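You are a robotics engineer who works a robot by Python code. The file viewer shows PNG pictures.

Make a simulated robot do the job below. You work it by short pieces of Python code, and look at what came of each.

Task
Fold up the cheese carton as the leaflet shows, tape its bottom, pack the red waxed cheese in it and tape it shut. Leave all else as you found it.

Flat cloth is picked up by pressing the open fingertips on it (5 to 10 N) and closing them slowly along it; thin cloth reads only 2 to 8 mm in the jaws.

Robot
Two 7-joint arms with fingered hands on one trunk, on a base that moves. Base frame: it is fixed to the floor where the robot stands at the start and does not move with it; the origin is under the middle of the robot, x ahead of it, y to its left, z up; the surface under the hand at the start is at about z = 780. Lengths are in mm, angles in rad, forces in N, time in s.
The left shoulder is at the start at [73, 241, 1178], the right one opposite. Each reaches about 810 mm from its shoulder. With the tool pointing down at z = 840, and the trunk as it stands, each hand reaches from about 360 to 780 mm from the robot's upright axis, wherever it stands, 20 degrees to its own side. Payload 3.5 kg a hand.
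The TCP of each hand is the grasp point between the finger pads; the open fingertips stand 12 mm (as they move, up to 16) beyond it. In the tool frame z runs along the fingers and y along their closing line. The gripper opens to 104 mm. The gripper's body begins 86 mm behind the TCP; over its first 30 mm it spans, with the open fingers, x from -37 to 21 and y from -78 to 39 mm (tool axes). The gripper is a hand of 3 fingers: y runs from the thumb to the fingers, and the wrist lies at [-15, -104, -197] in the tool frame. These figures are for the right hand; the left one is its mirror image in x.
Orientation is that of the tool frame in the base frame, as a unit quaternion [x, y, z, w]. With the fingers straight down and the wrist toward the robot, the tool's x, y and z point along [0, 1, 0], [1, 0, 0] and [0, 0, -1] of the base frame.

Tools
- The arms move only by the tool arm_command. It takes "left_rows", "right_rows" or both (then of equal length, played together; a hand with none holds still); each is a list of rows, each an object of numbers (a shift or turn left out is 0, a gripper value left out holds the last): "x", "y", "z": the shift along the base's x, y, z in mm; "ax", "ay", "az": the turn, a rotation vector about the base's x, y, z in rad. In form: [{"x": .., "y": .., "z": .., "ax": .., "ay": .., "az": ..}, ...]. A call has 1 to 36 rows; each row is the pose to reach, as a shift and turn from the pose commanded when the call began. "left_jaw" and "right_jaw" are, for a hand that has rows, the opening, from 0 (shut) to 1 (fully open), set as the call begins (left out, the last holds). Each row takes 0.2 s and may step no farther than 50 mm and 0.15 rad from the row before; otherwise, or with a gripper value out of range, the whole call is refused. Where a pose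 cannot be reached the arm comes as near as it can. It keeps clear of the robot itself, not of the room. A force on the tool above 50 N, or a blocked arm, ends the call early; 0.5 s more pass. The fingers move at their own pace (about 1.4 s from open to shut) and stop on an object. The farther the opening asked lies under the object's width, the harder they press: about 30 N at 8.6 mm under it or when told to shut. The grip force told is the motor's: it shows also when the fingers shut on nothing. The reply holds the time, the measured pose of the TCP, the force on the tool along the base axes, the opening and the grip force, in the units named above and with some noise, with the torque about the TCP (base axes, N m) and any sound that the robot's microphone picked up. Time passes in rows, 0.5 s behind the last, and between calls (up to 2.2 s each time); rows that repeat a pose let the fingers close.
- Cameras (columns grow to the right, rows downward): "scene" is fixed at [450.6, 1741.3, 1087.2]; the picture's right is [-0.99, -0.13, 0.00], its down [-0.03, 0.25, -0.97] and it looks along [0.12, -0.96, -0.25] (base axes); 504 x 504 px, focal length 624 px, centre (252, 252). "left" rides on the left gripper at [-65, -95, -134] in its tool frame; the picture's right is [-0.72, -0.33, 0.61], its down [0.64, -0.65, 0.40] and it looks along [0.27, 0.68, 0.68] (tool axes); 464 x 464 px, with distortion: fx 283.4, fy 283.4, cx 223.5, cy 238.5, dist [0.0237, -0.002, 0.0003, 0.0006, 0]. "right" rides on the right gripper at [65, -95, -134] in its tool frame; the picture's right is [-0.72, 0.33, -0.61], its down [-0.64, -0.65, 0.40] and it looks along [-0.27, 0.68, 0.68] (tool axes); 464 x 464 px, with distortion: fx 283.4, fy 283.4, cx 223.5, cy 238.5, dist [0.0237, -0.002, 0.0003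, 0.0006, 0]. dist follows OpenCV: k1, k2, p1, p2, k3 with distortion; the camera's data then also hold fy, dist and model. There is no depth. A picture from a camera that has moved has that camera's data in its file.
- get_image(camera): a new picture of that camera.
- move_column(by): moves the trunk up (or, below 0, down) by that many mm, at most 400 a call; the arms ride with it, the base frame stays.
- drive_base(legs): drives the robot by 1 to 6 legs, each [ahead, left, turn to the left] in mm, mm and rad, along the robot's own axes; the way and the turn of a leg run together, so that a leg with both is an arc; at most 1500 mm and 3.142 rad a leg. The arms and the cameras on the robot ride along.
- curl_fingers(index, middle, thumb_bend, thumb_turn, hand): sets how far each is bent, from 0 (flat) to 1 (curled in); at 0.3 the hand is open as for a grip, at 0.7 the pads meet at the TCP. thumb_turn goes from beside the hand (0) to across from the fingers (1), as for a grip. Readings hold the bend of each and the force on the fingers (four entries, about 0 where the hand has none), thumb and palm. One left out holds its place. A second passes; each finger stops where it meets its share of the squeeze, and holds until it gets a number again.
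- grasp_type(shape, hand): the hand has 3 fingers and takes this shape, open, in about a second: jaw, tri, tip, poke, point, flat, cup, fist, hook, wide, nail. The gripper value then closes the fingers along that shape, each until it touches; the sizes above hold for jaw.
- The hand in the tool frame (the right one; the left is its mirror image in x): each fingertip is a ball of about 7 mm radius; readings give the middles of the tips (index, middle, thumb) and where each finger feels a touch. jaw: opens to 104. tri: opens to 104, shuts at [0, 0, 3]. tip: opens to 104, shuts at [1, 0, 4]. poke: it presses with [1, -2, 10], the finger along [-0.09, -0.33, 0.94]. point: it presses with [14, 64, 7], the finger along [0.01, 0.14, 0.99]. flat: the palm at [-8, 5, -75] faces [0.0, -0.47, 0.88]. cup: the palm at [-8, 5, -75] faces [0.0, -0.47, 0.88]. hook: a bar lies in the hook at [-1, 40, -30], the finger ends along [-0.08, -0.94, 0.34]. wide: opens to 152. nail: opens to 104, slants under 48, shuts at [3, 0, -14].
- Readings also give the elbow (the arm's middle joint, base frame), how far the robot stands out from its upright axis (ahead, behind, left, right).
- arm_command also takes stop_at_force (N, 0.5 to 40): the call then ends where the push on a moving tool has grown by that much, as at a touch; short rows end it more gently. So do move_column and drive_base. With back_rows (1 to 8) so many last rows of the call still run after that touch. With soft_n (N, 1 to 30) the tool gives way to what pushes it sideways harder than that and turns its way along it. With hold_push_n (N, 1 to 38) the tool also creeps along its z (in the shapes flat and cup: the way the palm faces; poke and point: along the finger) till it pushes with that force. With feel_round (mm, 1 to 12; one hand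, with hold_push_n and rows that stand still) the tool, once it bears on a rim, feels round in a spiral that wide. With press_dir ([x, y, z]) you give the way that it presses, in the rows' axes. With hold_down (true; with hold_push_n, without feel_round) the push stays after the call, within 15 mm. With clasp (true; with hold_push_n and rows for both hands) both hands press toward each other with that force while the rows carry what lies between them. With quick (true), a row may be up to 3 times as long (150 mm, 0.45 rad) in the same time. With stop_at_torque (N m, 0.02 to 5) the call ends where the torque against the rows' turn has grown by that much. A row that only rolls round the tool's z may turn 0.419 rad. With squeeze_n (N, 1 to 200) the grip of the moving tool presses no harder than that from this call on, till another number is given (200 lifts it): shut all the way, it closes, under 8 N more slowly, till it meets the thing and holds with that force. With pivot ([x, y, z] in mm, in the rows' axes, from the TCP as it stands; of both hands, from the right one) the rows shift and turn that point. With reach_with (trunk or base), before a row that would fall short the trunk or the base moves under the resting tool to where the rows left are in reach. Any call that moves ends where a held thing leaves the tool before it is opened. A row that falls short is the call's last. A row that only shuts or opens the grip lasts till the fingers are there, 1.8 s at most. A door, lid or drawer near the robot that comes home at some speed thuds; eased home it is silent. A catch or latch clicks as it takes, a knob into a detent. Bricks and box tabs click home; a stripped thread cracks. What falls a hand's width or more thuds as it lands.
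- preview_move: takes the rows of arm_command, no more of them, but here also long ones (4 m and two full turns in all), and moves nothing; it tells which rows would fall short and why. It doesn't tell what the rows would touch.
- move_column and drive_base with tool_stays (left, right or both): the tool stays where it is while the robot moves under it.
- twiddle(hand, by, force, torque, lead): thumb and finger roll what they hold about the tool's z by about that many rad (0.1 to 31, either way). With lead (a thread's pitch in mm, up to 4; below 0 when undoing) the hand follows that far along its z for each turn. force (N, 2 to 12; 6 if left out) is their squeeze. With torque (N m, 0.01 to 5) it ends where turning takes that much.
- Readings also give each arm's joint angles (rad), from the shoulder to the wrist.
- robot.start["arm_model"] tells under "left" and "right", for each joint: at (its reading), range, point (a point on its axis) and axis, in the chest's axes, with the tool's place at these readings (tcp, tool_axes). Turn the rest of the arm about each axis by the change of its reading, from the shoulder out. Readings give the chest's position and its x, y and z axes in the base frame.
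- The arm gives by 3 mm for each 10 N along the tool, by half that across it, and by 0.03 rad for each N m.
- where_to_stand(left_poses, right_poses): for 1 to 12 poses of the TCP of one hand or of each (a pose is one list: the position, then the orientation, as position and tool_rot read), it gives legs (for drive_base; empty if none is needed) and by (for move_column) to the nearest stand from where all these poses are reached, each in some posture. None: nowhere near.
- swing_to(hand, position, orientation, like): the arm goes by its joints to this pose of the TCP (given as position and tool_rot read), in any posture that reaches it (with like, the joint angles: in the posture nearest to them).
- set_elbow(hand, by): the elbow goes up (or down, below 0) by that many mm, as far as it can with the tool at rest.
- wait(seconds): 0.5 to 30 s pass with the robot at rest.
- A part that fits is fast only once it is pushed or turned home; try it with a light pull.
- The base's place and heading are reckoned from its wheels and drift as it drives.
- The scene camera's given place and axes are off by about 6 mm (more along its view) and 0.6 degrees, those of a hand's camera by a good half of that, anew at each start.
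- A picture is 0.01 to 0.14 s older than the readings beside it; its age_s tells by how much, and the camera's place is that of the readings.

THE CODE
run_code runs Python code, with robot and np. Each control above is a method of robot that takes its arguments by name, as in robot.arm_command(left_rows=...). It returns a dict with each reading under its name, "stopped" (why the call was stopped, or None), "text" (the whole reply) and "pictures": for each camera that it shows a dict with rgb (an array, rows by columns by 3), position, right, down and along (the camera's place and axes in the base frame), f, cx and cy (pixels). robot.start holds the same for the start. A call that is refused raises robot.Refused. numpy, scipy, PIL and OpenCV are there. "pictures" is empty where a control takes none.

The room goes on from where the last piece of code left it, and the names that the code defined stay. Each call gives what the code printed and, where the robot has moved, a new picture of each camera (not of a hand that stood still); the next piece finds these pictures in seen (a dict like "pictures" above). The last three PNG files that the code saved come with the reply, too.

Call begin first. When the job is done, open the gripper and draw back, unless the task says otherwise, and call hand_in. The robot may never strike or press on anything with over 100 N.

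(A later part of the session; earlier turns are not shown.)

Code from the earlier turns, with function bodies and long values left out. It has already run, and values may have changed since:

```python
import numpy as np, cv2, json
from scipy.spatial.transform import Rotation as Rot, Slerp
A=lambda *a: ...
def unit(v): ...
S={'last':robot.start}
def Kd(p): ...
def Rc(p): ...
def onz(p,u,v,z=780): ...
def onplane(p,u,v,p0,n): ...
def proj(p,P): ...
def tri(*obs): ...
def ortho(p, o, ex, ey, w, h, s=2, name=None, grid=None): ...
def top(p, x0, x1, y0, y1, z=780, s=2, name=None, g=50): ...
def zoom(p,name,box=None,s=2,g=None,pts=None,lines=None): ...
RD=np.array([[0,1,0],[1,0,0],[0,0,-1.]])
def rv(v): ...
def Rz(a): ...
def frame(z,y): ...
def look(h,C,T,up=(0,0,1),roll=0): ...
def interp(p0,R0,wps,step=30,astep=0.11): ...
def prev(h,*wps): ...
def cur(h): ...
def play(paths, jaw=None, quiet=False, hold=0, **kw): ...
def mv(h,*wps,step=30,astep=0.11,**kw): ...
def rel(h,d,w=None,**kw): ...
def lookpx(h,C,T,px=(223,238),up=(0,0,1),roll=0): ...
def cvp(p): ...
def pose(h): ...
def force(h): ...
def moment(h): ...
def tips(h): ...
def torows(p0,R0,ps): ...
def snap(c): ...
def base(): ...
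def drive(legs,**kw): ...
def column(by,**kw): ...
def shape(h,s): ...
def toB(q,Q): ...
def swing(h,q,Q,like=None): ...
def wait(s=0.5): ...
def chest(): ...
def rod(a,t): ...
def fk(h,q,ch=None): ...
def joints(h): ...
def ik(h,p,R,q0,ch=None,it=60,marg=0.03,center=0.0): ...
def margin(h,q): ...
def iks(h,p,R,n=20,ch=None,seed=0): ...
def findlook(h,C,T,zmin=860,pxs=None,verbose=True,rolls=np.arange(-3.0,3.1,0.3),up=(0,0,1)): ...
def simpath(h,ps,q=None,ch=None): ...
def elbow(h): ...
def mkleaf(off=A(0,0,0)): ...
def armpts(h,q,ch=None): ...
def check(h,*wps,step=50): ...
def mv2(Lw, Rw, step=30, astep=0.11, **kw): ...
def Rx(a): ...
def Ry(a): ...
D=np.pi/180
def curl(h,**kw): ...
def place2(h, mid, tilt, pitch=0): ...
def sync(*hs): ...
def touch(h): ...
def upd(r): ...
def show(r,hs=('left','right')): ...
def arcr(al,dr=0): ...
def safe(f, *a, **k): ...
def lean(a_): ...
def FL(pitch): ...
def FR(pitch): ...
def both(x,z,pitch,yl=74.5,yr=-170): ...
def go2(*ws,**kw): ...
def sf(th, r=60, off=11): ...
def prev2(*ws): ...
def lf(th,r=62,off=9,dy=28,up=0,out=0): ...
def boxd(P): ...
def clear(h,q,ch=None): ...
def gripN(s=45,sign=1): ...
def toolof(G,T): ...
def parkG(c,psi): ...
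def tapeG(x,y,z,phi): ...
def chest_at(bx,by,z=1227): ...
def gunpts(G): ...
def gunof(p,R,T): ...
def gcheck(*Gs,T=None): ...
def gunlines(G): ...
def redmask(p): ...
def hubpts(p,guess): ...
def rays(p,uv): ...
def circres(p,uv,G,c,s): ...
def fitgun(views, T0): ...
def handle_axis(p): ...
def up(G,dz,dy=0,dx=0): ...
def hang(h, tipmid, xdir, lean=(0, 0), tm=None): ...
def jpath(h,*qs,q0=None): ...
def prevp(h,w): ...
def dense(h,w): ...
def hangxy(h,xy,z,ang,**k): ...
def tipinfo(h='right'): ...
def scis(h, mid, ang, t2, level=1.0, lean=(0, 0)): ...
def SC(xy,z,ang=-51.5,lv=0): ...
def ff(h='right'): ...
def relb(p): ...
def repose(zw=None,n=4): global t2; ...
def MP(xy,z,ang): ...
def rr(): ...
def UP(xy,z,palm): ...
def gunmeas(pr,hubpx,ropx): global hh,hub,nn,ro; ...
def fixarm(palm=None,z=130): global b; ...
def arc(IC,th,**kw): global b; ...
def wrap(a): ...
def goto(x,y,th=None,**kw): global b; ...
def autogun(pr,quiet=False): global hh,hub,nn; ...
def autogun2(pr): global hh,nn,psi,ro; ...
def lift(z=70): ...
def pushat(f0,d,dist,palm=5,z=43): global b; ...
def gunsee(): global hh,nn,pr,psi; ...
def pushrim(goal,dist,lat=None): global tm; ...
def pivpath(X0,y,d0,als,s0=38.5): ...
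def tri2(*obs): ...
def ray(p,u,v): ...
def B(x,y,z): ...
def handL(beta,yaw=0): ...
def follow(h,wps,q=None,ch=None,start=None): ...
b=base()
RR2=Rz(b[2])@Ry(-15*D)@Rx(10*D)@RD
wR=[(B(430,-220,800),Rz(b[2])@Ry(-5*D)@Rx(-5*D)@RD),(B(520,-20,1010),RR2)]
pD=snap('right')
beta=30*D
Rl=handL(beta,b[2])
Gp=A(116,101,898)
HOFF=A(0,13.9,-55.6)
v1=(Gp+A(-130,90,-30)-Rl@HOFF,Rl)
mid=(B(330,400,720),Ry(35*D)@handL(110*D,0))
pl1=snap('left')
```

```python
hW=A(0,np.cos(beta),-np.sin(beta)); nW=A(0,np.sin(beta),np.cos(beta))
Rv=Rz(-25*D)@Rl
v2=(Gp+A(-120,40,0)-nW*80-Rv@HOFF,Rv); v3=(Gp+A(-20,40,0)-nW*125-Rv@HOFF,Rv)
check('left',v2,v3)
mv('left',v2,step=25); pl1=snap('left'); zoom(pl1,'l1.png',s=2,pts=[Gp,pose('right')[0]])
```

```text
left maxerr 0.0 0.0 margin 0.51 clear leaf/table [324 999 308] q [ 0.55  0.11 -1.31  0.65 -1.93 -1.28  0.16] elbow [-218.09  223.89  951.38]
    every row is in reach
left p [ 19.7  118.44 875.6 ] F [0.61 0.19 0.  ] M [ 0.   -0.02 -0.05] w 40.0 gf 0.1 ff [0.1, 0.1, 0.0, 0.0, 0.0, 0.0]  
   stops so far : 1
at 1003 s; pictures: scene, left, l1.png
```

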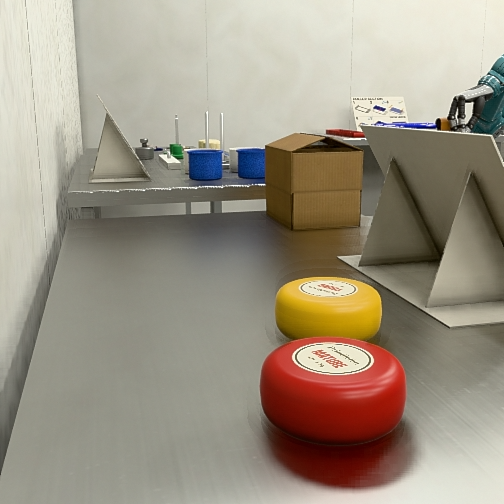

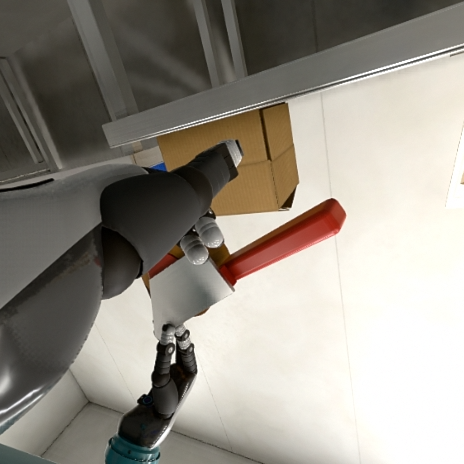

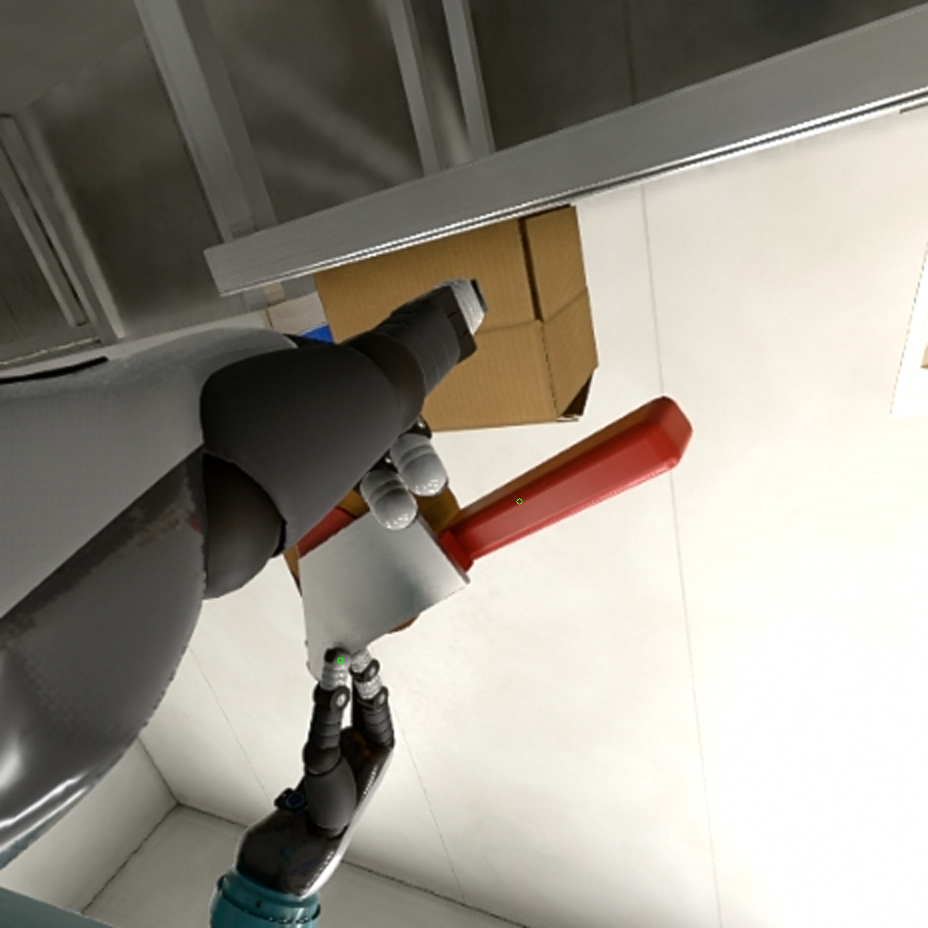

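```python
zoom(pl1,'l1.png',box=(140,180,360,340),s=5)
mv('left',v3,step=20); pl2=snap('left'); zoom(pl2,'l2.png',s=2,pts=[Gp,pose('right')[0]])
```

```text
left p [119.71  97.99 837.6 ] F [ 1.25 -0.38  0.2 ] M [-0.01  0.02 -0.03] w 40.0 gf 0.0 ff [0.0, 0.0, 0.0, 0.0, 0.1, 0.0]  
   stops so far : 1
at 1005 s; pictures: scene, left, l1.png, l2.png
```

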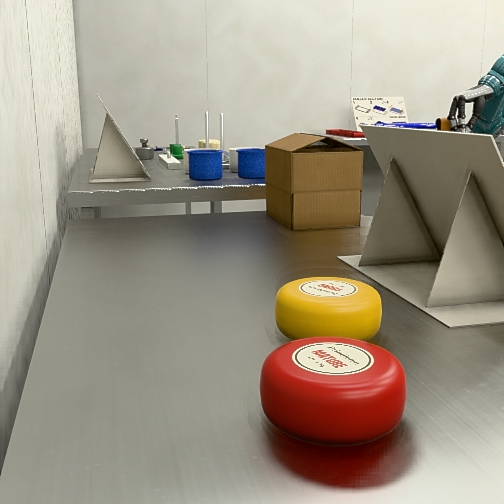

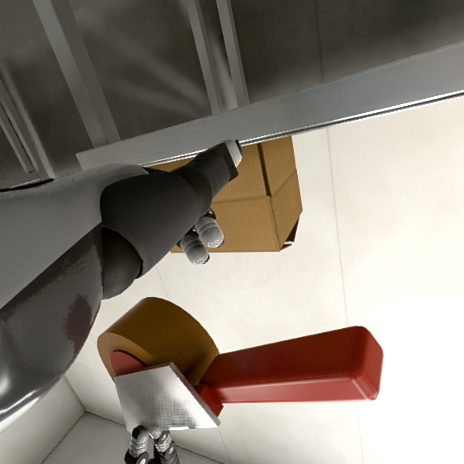

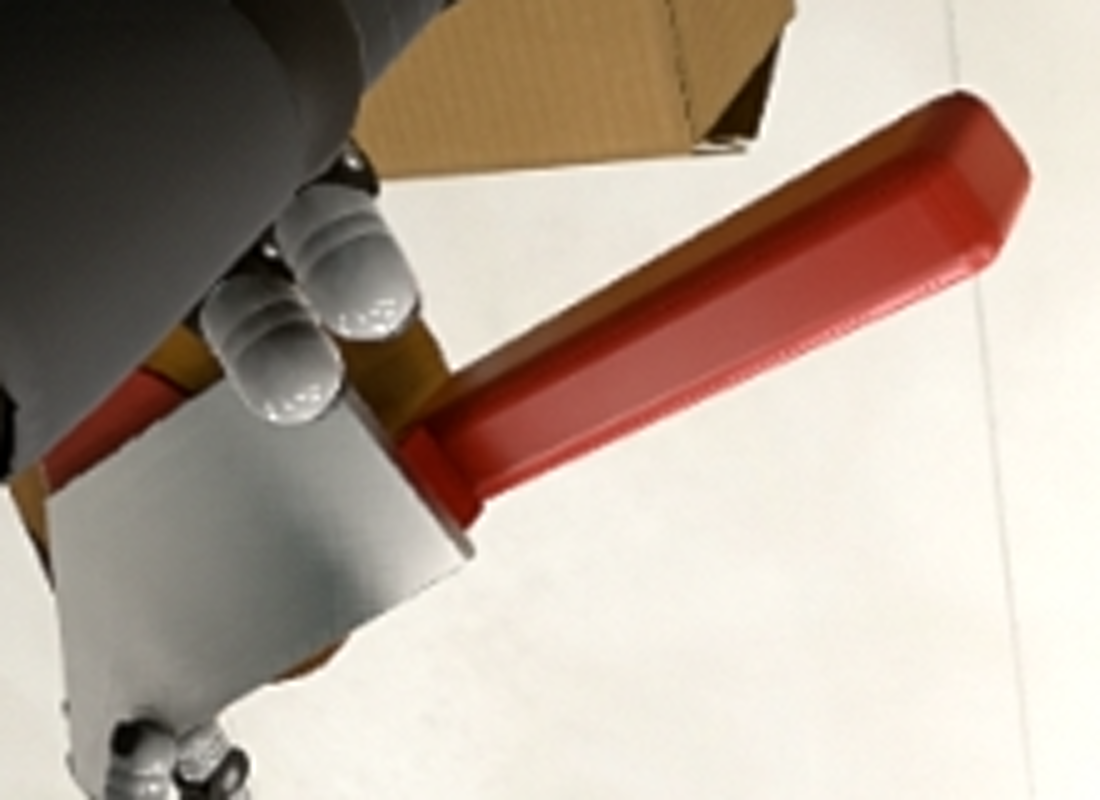

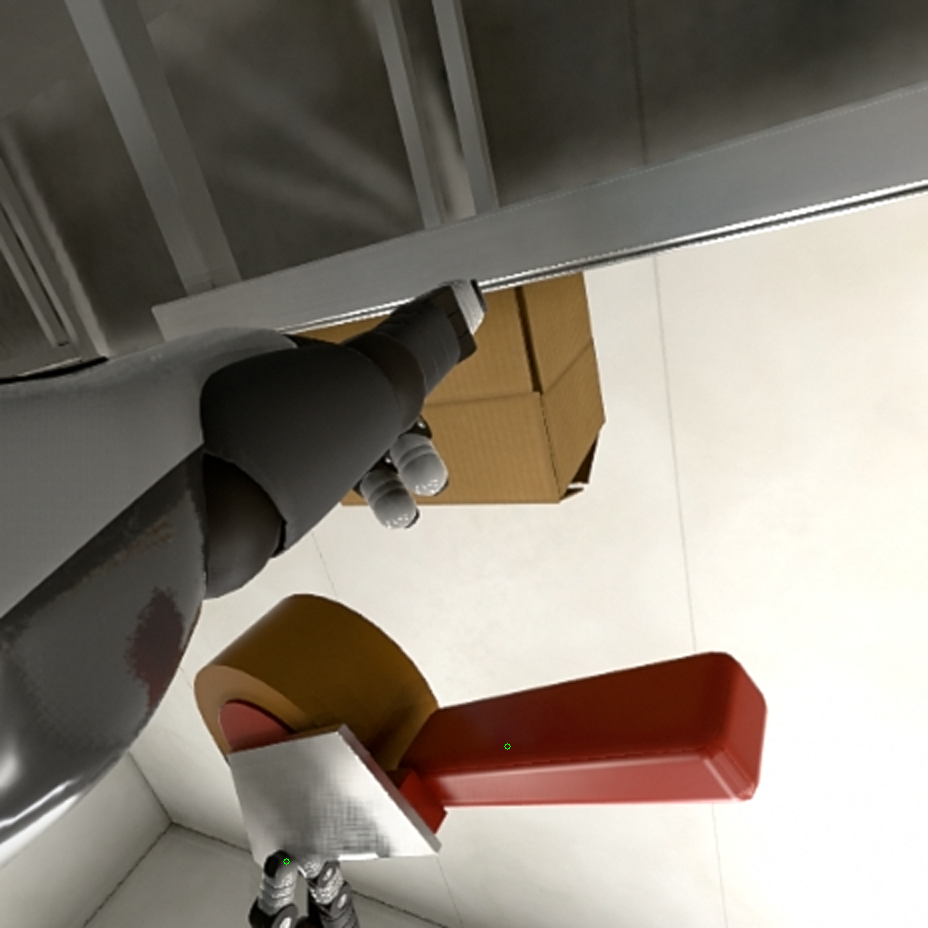

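```python
z1=lambda u,v:(u/5+140,v/5+180); z2=lambda u,v:(u/2,v/2)
F={}
for n,a,c in [('pf',(468,558),(436,853)),('pk',(47,497),(227,755)),('e_nb',(935,152),(707,755)),('e_nf',(990,262),(750,800)),('e_fb',(960,88),(725,650)),('e_ff',(1035,178),(768,708))]:
    F[n],r_=tri((pl1,*z1(*a)),(pl2,*z2(*c))); print(n,np.round(F[n],1),r_)
th_=touch('right')[2]; print('thumb touch',th_)
sW=unit(np.cross(F['pf']-th_,F['pk']-th_)); sW*=np.sign(sW[0]); print('plate normal',sW)
F['pb']=onplane(pl2,338/2,731/2,F['pf'],sW); print('pb',F['pb'],np.linalg.norm(F['pb']-F['pf']))
nW=unit(F['pf']-F['pb']); hW=np.cross(nW,sW); print('n',nW,'h',hW)
ec=(F['e_nb']+F['e_nf']+F['e_fb']+F['e_ff'])/4
for k,v in list(F.items())+[('ec',ec),('thumb',th_)]: print(k,np.round([np.dot(v-F['pf'],hW),np.dot(v-F['pf'],nW),np.dot(v-F['pf'],sW)],1))
```

```text
pf [ 93.7  75.6 930.1] [0.0, 0.0]
pk [105.  -40.2 928.3] [0.3, 0.3]
e_nb [ 91.  167.4 854.2] [1.3, 1.3]
e_nf [ 97.5 173.3 874.3] [0.1, 0.1]
e_fb [127.1 168.  857.3] [0.4, 0.4]
e_ff [124.  177.6 872.4] [0.0, 0.0]
thumb touch [ 104.76  -41.39 1003.4 ]
plate normal [1.  0.1 0. ]
pb [ 96.4   49.67 882.4 ] 54.396607585174195
n [-0.05  0.48  0.88] h [-0.08  0.87 -0.48]
pf [0. 0. 0.]
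pk [-101.3  -57.5   -0. ]
e_nb [116.8 -22.6   5.9]
e_nf [111.8  -2.6  13. ]
e_fb [112.9 -21.4  41.9]
e_ff [114.2  -3.4  39.8]
pb [  0.  -54.4  -0. ]
ec [113.9 -12.5  25.1]
thumb [-138.3    7.8    0. ]
at 1005 s; pictures: none, as the robot has not moved
```

```python
def handN(a,n): return frame(0.47*a+0.88*n,0.88*a-0.47*n)
PAL=A(0,5,-75); aT=A(0,0.88,0.47); nT=A(0,-0.47,0.88)
Gc=F['pf']+38*hW-12.5*nW+28*sW; Rg=handN(sW,nW)
def Lat(n,a=17,G=None): return ((Gc if G is None else G)-Rg@(PAL+aT*a+nT*n),Rg)
check('left',Lat(105),Lat(50))
mv('left',Lat(105),Lat(52),step=15); print(np.round(joints('left'),2))
def lf(h='left'):
    L=S['last']; t=L.get(h+'_touch'); conv=lambda v:None if v is None else np.round([v[0],np.dot(A(v)-PAL,aT),np.dot(A(v)-PAL,nT)],1).tolist()
    print(h,'ff',L[h+'_finger forces'],'F',np.round(force(h),1),'M',np.round(moment(h),2),'tips(x,a,n)',[conv(v) for v in L[h+'_fingertips']],'touch',None if not t else [conv(v) for v in t],'w',L[h+'_gripper_width'])
n_=52
while n_>12:
    n_-=4; mv('left',Lat(n_),step=4,quiet=True); f=S['last']['left_finger forces']
    if max(f)>0.35: break
print(n_); lf(); ff()
pl=snap('left'); zoom(pl,'l.png',s=2); pr=snap('right'); zoom(pr,'r.png',s=2)
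```

```text
left maxerr 12.6 0.015 margin 0.18 clear leaf/table [295 999 278] q [ 0.53  0.01 -1.03  0.9  -1.71 -1.37 -0.47] elbow [-216.75  196.89  953.09]
    left hand would fall short: row 2 (row 2: the arm is stretched; short by 12.0 mm and 0.175 rad; another posture of the arm reaches the last pose; with reach_with the robot looks for a place from which the rows are in reach)
  note left: off by [ -1.09 -23.42 -56.37] mm, 0.178 rad
left p [131.    91.44 859.3 ] F [-0.05 -0.41 -0.6 ] M [0.   0.03 0.  ] w 40.0 gf 0.0 ff [0.0, 0.0, 0.1, 0.0, 0.0, 0.1]  
   left hand out of reach, approached as far as the arm can : row 4 (row 4: the arm would meet the robot's body; short by 4.0 mm and 0.07 rad)
   stops so far : 1
[ 0.56 -0.22 -0.77  0.3  -2.19 -1.35  0.02]
16
left ff [0.0, 0.2, 0.0, 0.0, 0.4, 0.0] F [ 1.  -0.3 -0.9] M [-0.03  0.02  0.  ] tips(x,a,n) [[-8.0, 52.3, 39.0], [9.6, 58.6, 42.2], [-49.0, 54.8, 8.6]] touch [None, None, [-41.4, 32.7, 16.9]] w 40.0
ff [22.9, 7.4, 0.0, 0.1, 30.4, 0.0] F [ 0.1 -0.6 -3.8] tipsW [[111.6, -36.1, 1006.7], [116.2, -54.1, 1004.6]] {'right_touch': [[6.2, 0.6, 2.9], [-11.3, 1.2, 2.7], [0.4, -4.2, 4.0]]}
at 1014 s; pictures: scene, left, l.png, r.png
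```

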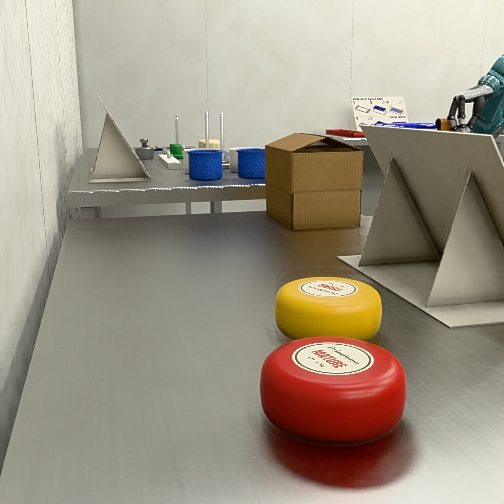

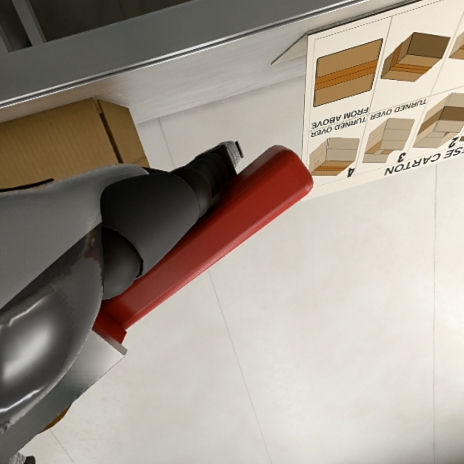

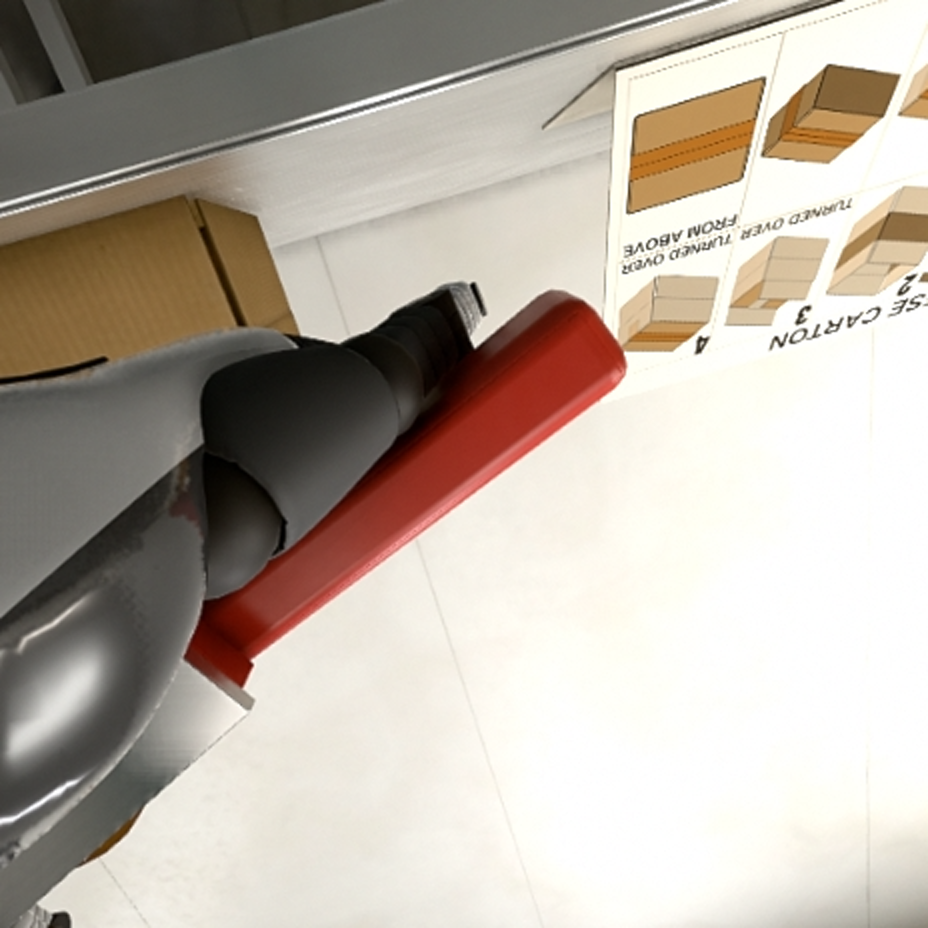

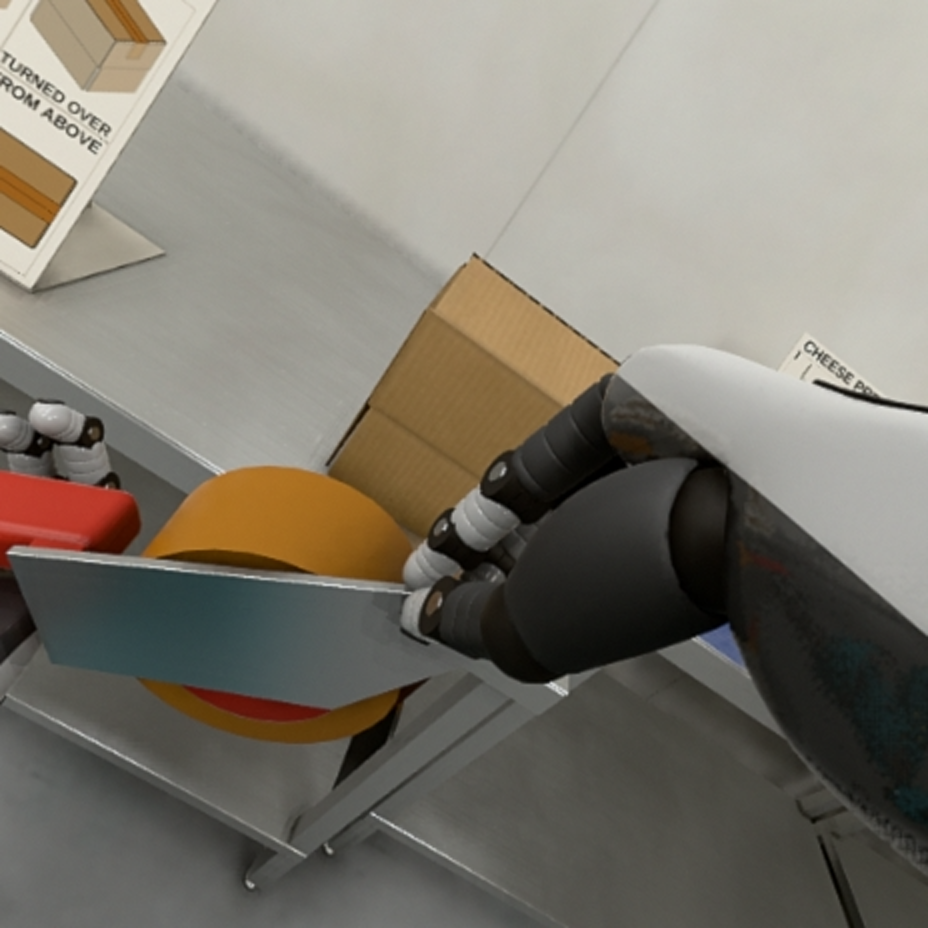

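```python
p,R=pose('left'); w=Lat(16); print(p-w[0],Rot.from_matrix(R@w[1].T).as_rotvec())
piv=w[0]+w[1]@(PAL+A(-41.4,0,0)+aT*32.7+nT*16.9); ax=-(w[1]@aT)
def Lrot(th):
    Q=Rot.from_rotvec(ax*th).as_matrix(); return (piv+Q@(w[0]-piv),Q@w[1])
for th in range(3,22,3):
    mv('left',Lrot(th*D),step=4,quiet=True); f=S['last']['left_finger forces']; print(th,f)
    if f[5]>0.3 or f[0]>0.5 or f[1]>0.5: break
lf(); ff(); print(np.round(joints('left'),2))
pl=snap('left'); zoom(pl,'l.png',s=2); pr=snap('right'); zoom(pr,'r.png',s=2)
```

```text
[-0.37  0.96 -0.77] [-0.    0.01  0.  ]
3 [0.0, 0.0, 0.0, 0.0, 0.5, 0.0]
6 [0.0, 0.1, 0.0, 0.0, 0.5, 0.1]
9 [0.1, 0.0, 0.0, 0.0, 0.7, 0.0]
12 [0.0, 0.1, 0.0, 0.0, 0.8, 0.1]
15 [0.1, 0.1, 0.1, 0.0, 0.7, 0.0]
18 [0.0, 0.0, 0.1, 0.1, 0.1, 0.6]
left ff [0.0, 0.0, 0.1, 0.1, 0.1, 0.6] F [-1.3 -0.8 -0.7] M [ 0.02 -0.02  0.03] tips(x,a,n) [[-8.0, 52.3, 39.0], [9.6, 58.6, 42.2], [-49.2, 52.5, 8.6]] touch None w 40.0
ff [22.4, 6.8, 0.0, 0.0, 29.3, 0.0] F [-0.1  0.  -3.2] tipsW [[113.2, -37.2, 1006.1], [115.8, -55.1, 1003.6]] {'right_touch': [[5.9, -0.6, 2.5], [-12.0, 2.2, 3.2], [-0.4, -3.8, 3.7]]}
[ 0.49  0.13 -1.    1.26 -1.52 -1.38 -0.45]
at 1018 s; pictures: scene, left, l.png, r.png
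```

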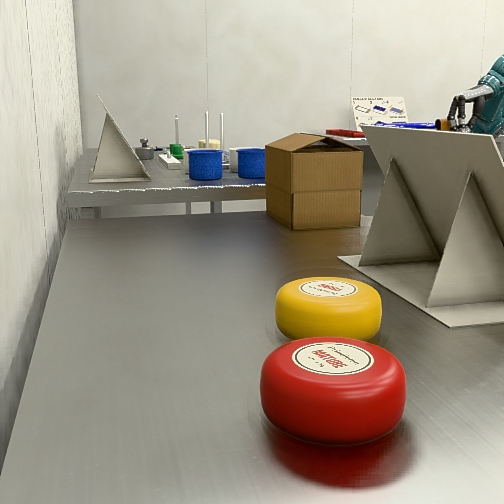

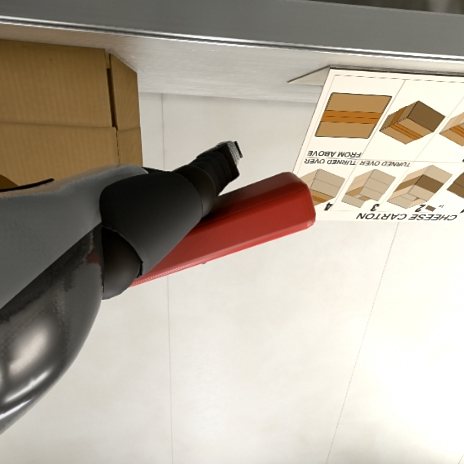

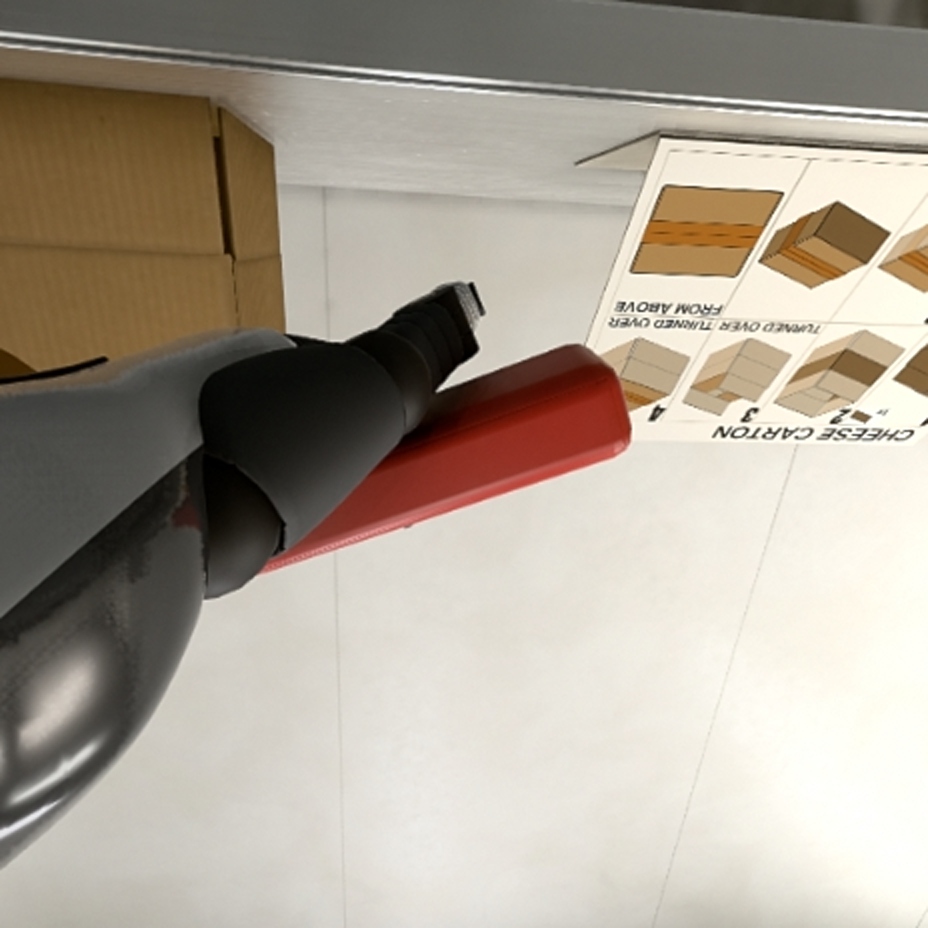

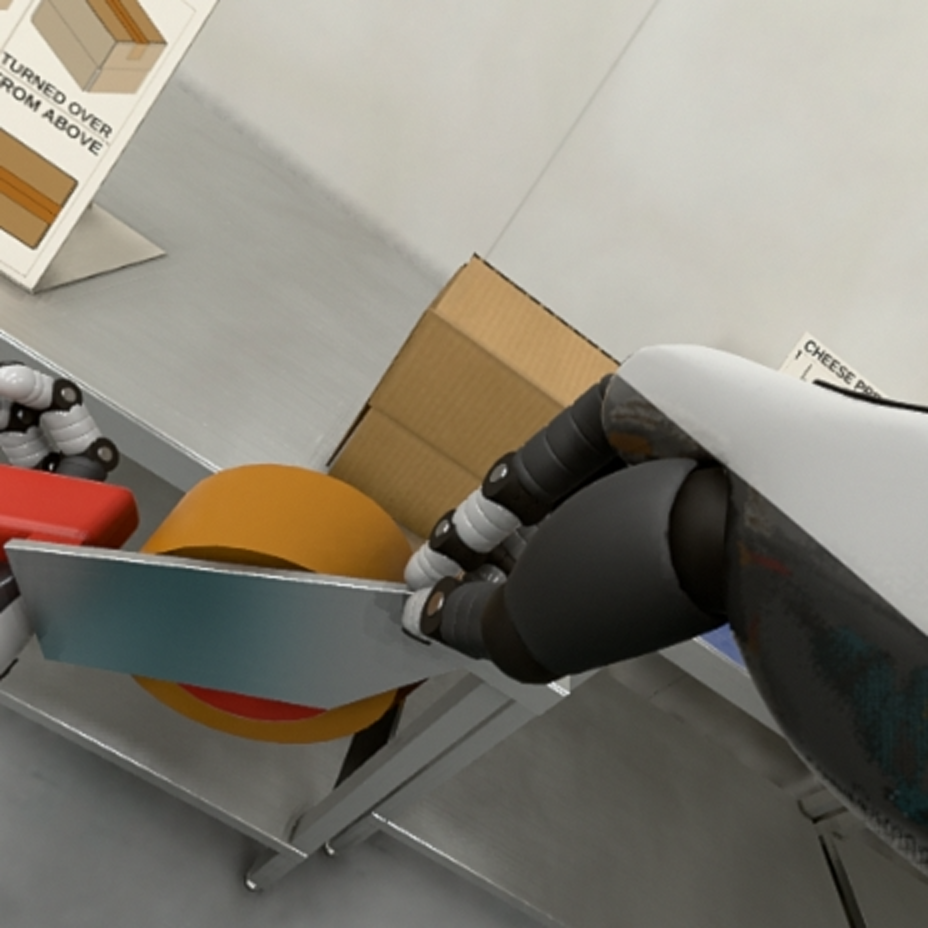

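```python
mv('left',Lrot(16.5*D),jaw=0.0,hold=10,quiet=True,squeeze_n=200); lf(); ff()
wait(2); lf()
pl=snap('left'); zoom(pl,'l.png',s=2); pr=snap('right'); zoom(pr,'r.png',s=2)
```

```text
left ff [8.4, 9.8, 0.0, 0.0, 11.5, 2.5] F [1.2 1.1 0.4] M [ 0.05 -0.03  0.08] tips(x,a,n) [[-7.3, 13.1, 32.7], [10.2, 11.4, 27.4], [-49.8, 53.3, 8.6]] touch [[-8.2, 11.9, 27.9], [8.1, 11.4, 22.1], [-20.7, -8.0, 10.6]] w 7.5
ff [22.6, 7.4, 0.0, 0.0, 30.8, 0.0] F [-0.9 -0.8 -3.2] tipsW [[111.3, -37.2, 1005.7], [115.9, -55.0, 1004.2]] {'right_touch': [[5.2, 0.1, 2.5], [-11.5, 1.7, 2.4], [0.1, -3.7, 4.2]]}
left p [129.04 150.81 947.3 ] F [ 0.6   1.84 -0.06] M [ 0.03 -0.06  0.08] w 6.1 gf 20.9 ff [8.9, 10.5, 0.1, 0.0, 13.4, 3.3] touch [array([109.99, 126.36, 913.53]), array([111.57, 109.34, 921.22]), array([ 92.44, 120.44, 891.45])]
right p [ 108.12  -44.22 1008.4 ] F [-0.61 -1.59 -2.45] M [-0.01  0.17  0.  ] w 0.0 gf 29.4 ff [22.7, 7.0, 0.0, 0.0, 30.5, 0.0] touch [array([ 109.15,  -39.06, 1008.69]), array([ 111.01,  -55.21, 1004.41]), array([ 105.83,  -43.54, 1003.48])]
   stops so far : 1
left ff [8.9, 10.5, 0.1, 0.0, 13.4, 3.3] F [ 1.3  0.9 -0.4] M [ 0.03 -0.06  0.08] tips(x,a,n) [[-7.3, 9.7, 32.1], [9.6, 9.4, 25.5], [-49.8, 53.3, 8.6]] touch [[-8.2, 9.5, 28.8], [9.3, 9.3, 22.1], [-21.0, -8.5, 10.3]] w 6.1
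at 1023 s; pictures: scene, left, l.png, r.png
```

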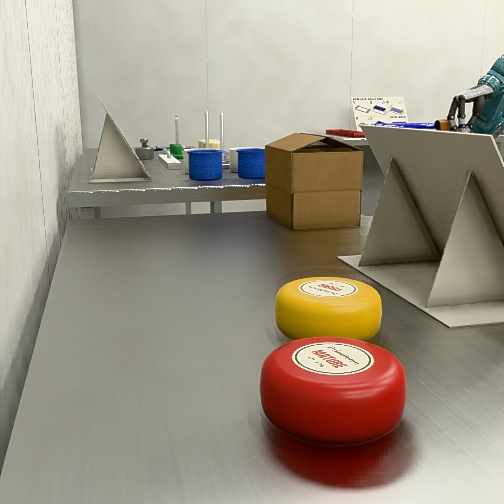

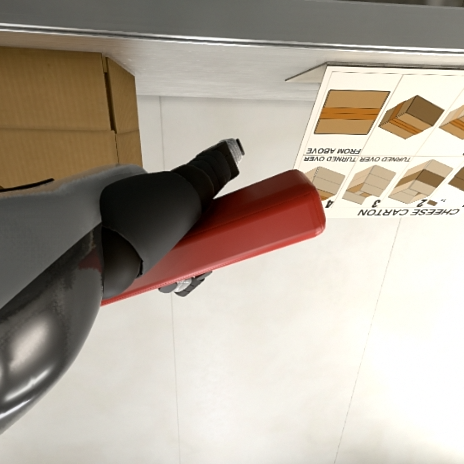

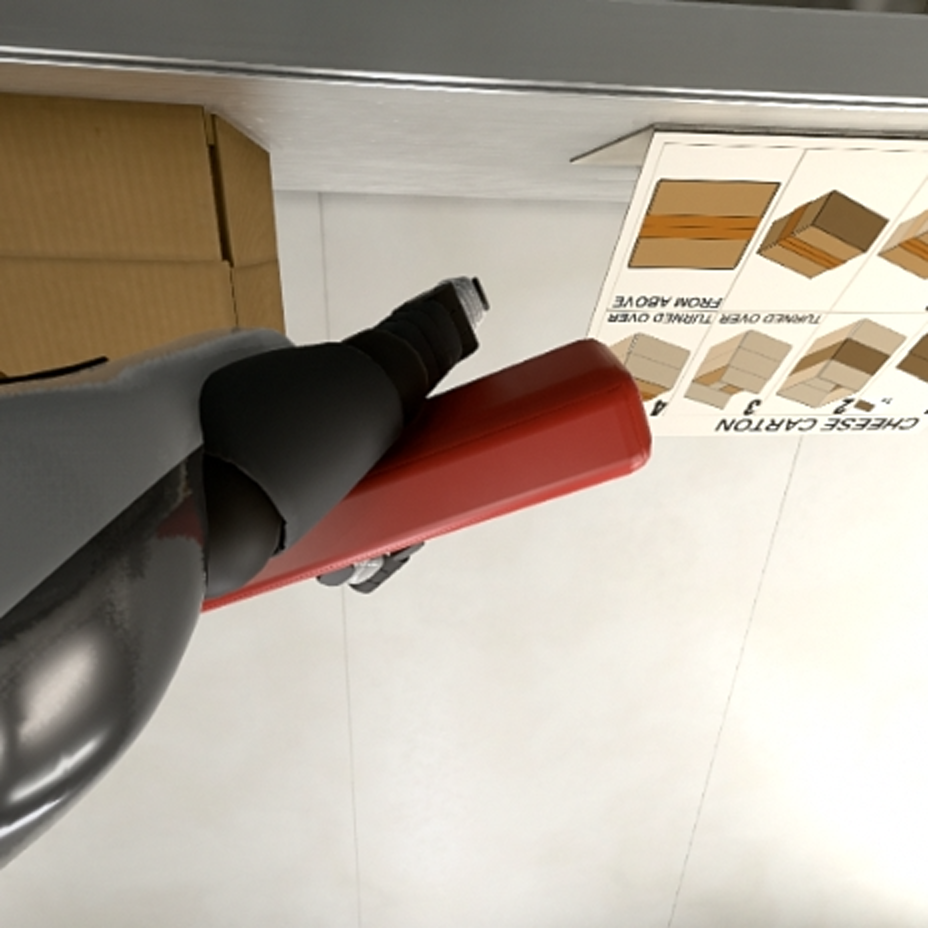

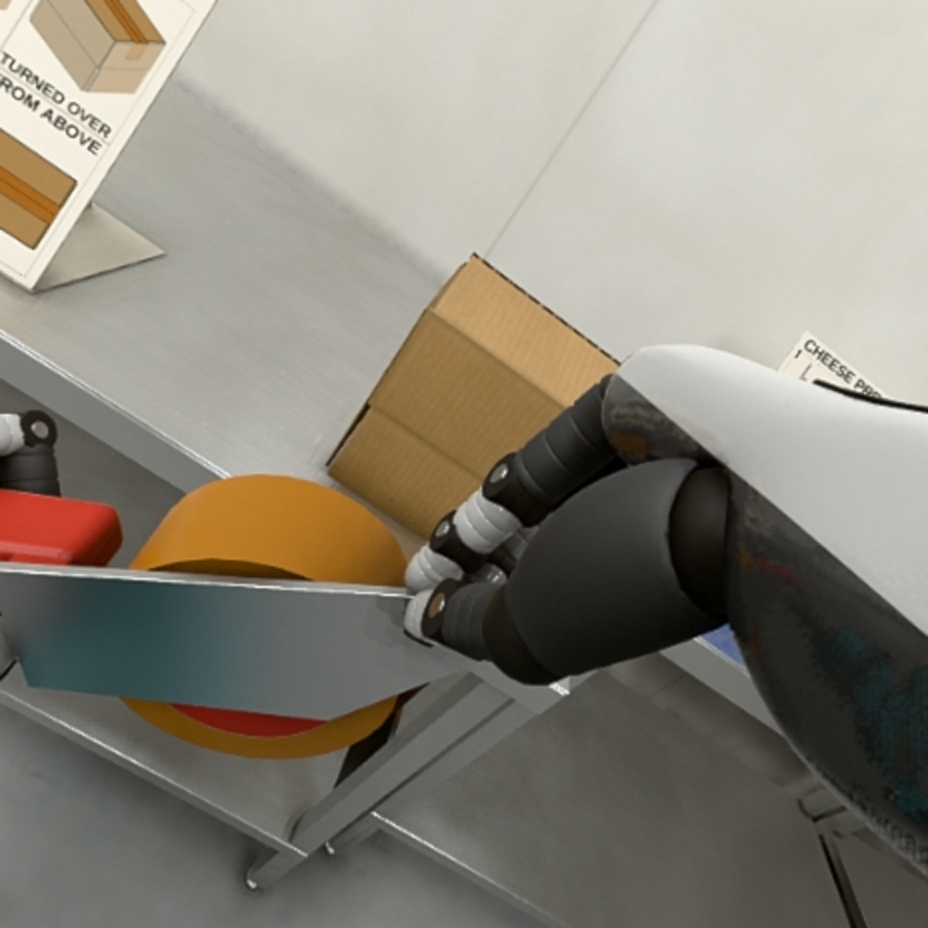

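```python
p0,R0=cur('right'); f0L=force('left').copy()
def tq():
    wait_=upd(robot.wait(seconds=0.6)); Fl=force('left'); Fr=force('right'); L=S['last']
    g=pose('left')[0]+pose('left')[1]@(PAL+aT*8+nT*15); M=moment('left')+np.cross((pose('left')[0]-g)/1000,Fl)
    t=A(L['left_fingertips'])
    print('Fn L',round(float(Fl@nW),1),'R',round(float(Fr@nW),1),'Ms',round(float(M@sW),2),'Mh',round(float(M@hW),2),'Mn',round(float(M@nW),2),L['left_finger forces'],'tips n',np.round((t[:2]-PAL)@nT,1),'a',np.round((t[:2]-PAL)@aT,1),'x',t[:2,0],'Rff',L['right_finger forces'][4])
tq()
for d in (-5,-10,-15,-20,-10,0,5,10,15,20,10,0):
    mv('right',(p0+nW*d,R0),step=3,quiet=True); print(d,end=' '); tq()
pl=snap('left'); zoom(pl,'l.png',s=2); pr=snap('right'); zoom(pr,'r.png',s=2)
```

```text
Fn L 0.0 R -3.2 Ms -0.07 Mh -0.05 Mn 0.07 [8.9, 10.3, 0.0, 0.0, 13.3, 3.2] tips n [31.8 25.5] a [10.5  9.4] x [-6.7  9.6] Rff 30.4
-5 Fn L 0.1 R -1.7 Ms 0.17 Mh -0.1 Mn 0.02 [12.6, 16.1, 0.1, 0.0, 17.0, 8.8] tips n [32.7 24.7] a [8. 8.] x [-7.2 10.3] Rff 30.2
-10 Fn L 0.9 R -0.6 Ms 0.41 Mh -0.12 Mn 0.01 [17.0, 17.0, 0.1, 0.0, 18.0, 14.3] tips n [30.8 24.8] a [7.1 6.1] x [-6.7 10.5] Rff 30.4
-15 Fn L 0.5 R -0.1 Ms 0.69 Mh -0.11 Mn -0.09 [17.8, 17.8, 0.1, 0.0, 15.9, 19.5] tips n [31.6 24.8] a [5.8 6.1] x [-5.7 10.5] Rff 30.0
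-20 Fn L -1.0 R 1.8 Ms 0.97 Mh -0.14 Mn -0.12 [19.7, 18.3, 0.1, 0.0, 13.1, 26.5] tips n [31.6 25. ] a [5.8 6.1] x [-5.7 10.7] Rff 30.6
-10 Fn L 0.8 R -1.2 Ms 0.28 Mh -0.11 Mn -0.05 [14.8, 17.1, 0.1, 0.1, 17.1, 14.2] tips n [31.6 25. ] a [5.8 6.1] x [-5.7 10.7] Rff 30.4
0 Fn L 1.9 R -3.8 Ms -0.08 Mh -0.13 Mn 0.04 [12.6, 14.2, 0.1, 0.0, 20.4, 5.6] tips n [32.5 25.3] a [4.7 5.1] x [-5.8  9.5] Rff 32.1
5 Fn L 0.5 R -4.4 Ms -0.33 Mh 0.01 Mn 0.07 [14.2, 14.5, 0.0, 0.0, 23.8, 3.7] tips n [31.7 25.3] a [5.  5.1] x [-6.6  9.5] Rff 32.3
10 Fn L 2.0 R -5.8 Ms -0.51 Mh 0.04 Mn 0.17 [13.6, 15.8, 0.0, 0.0, 25.2, 2.2] tips n [31.7 25.3] a [5.  5.1] x [-6.6  9.5] Rff 32.2
15 Fn L 2.7 R -5.6 Ms -0.58 Mh 0.03 Mn 0.22 [13.4, 16.4, 0.1, 0.1, 25.9, 1.1] tips n [31.7 25.3] a [5.  5.1] x [-6.6  9.5] Rff 31.5
  note right: off by [-1.87  0.75 -3.94] mm, 0.007 rad
20 Fn L 2.7 R -7.6 Ms -0.72 Mh 0.15 Mn 0.22 [13.6, 17.3, 0.1, 0.1, 26.8, 0.4] tips n [32.  25.3] a [4.3 5.1] x [-7.2  9.5] Rff 31.1
10 Fn L 1.5 R -4.8 Ms -0.43 Mh -0.01 Mn 0.15 [13.4, 14.1, 0.0, 0.0, 24.1, 2.1] tips n [30.9 25.3] a [4.4 5.1] x [-5.4  9.5] Rff 31.9
0 Fn L 0.7 R -3.6 Ms -0.09 Mh -0.03 Mn 0.12 [14.3, 16.1, 0.0, 0.0, 22.4, 8.2] tips n [31.9 25. ] a [3.  4.5] x [-5.6  9.9] Rff 32.2
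at 1042 s; pictures: scene, left, l.png, r.png
```

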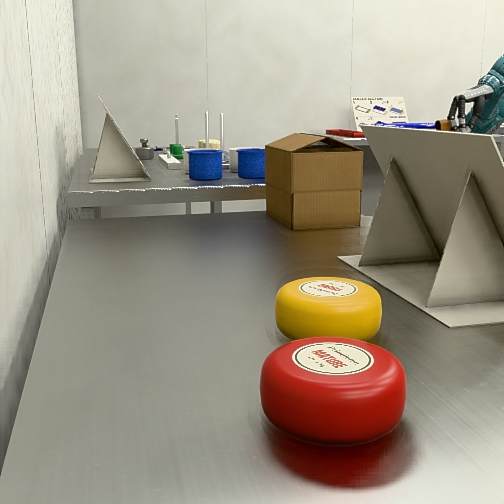

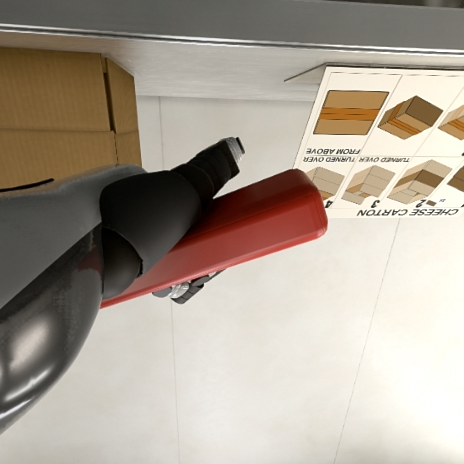

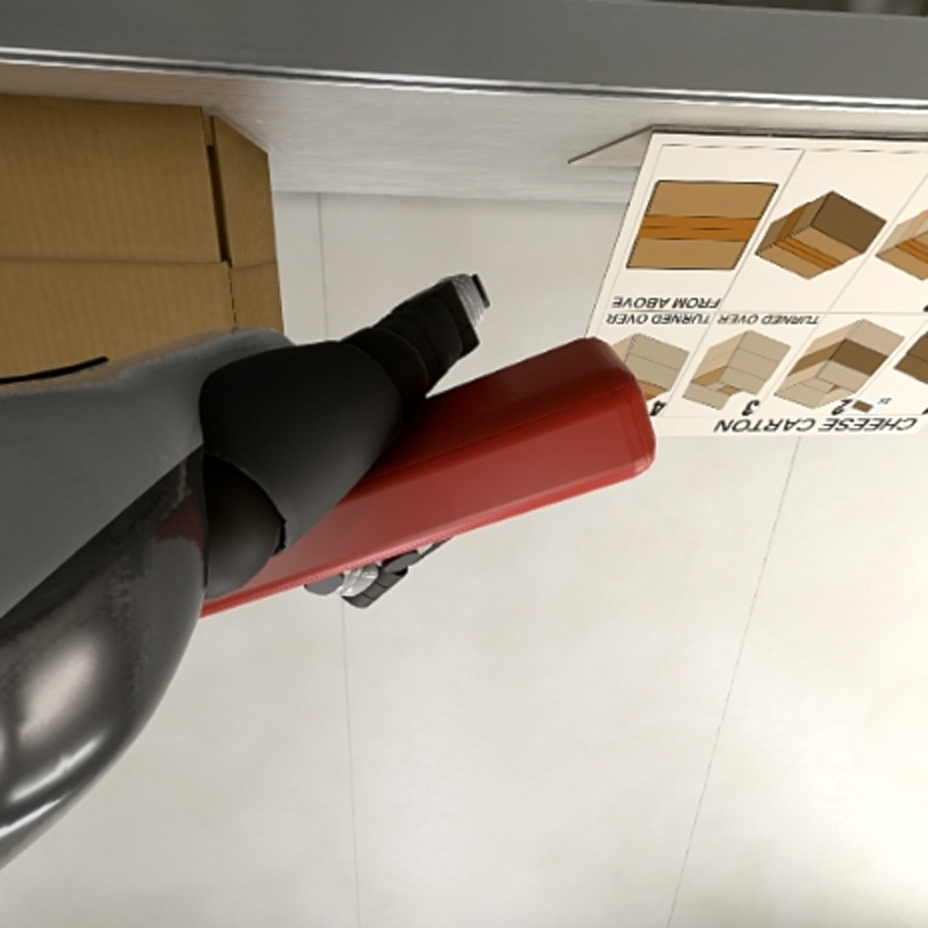

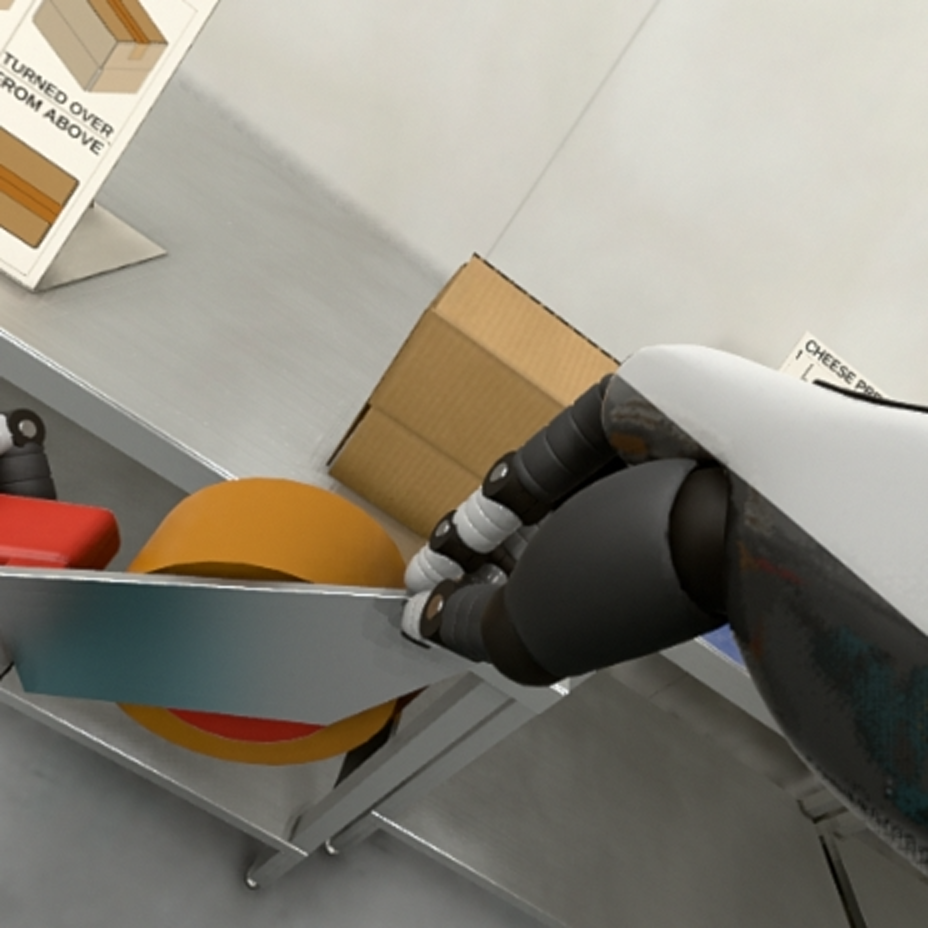

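```python
p0,R0=cur('right')
r=mv('right',(p0,R0),jaw=0.3,hold=6,quiet=True); lf(); ff()
pr=snap('right'); zoom(pr,'r.png',s=2,pts=list(tips('right')))
```

```text
left ff [18.2, 15.9, 0.0, 0.1, 17.5, 20.1] F [ 0.   0.1 -0.4] M [ 0.63 -0.02 -0.02] tips(x,a,n) [[-6.6, 3.2, 31.1], [11.6, 4.5, 25.1], [-51.0, 53.4, 9.2]] touch [[-8.2, 3.0, 28.6], [8.9, 4.5, 21.1], [-18.1, -13.1, 9.3]] w 2.3
ff [0.0, 0.0, 0.1, 0.0, 0.1, 0.0] F [-0.3 -0.2  0.9] tipsW [[128.5, -37.0, 1011.9], [129.4, -53.4, 1008.3]] {}
at 1045 s; pictures: scene, right, r.png
```

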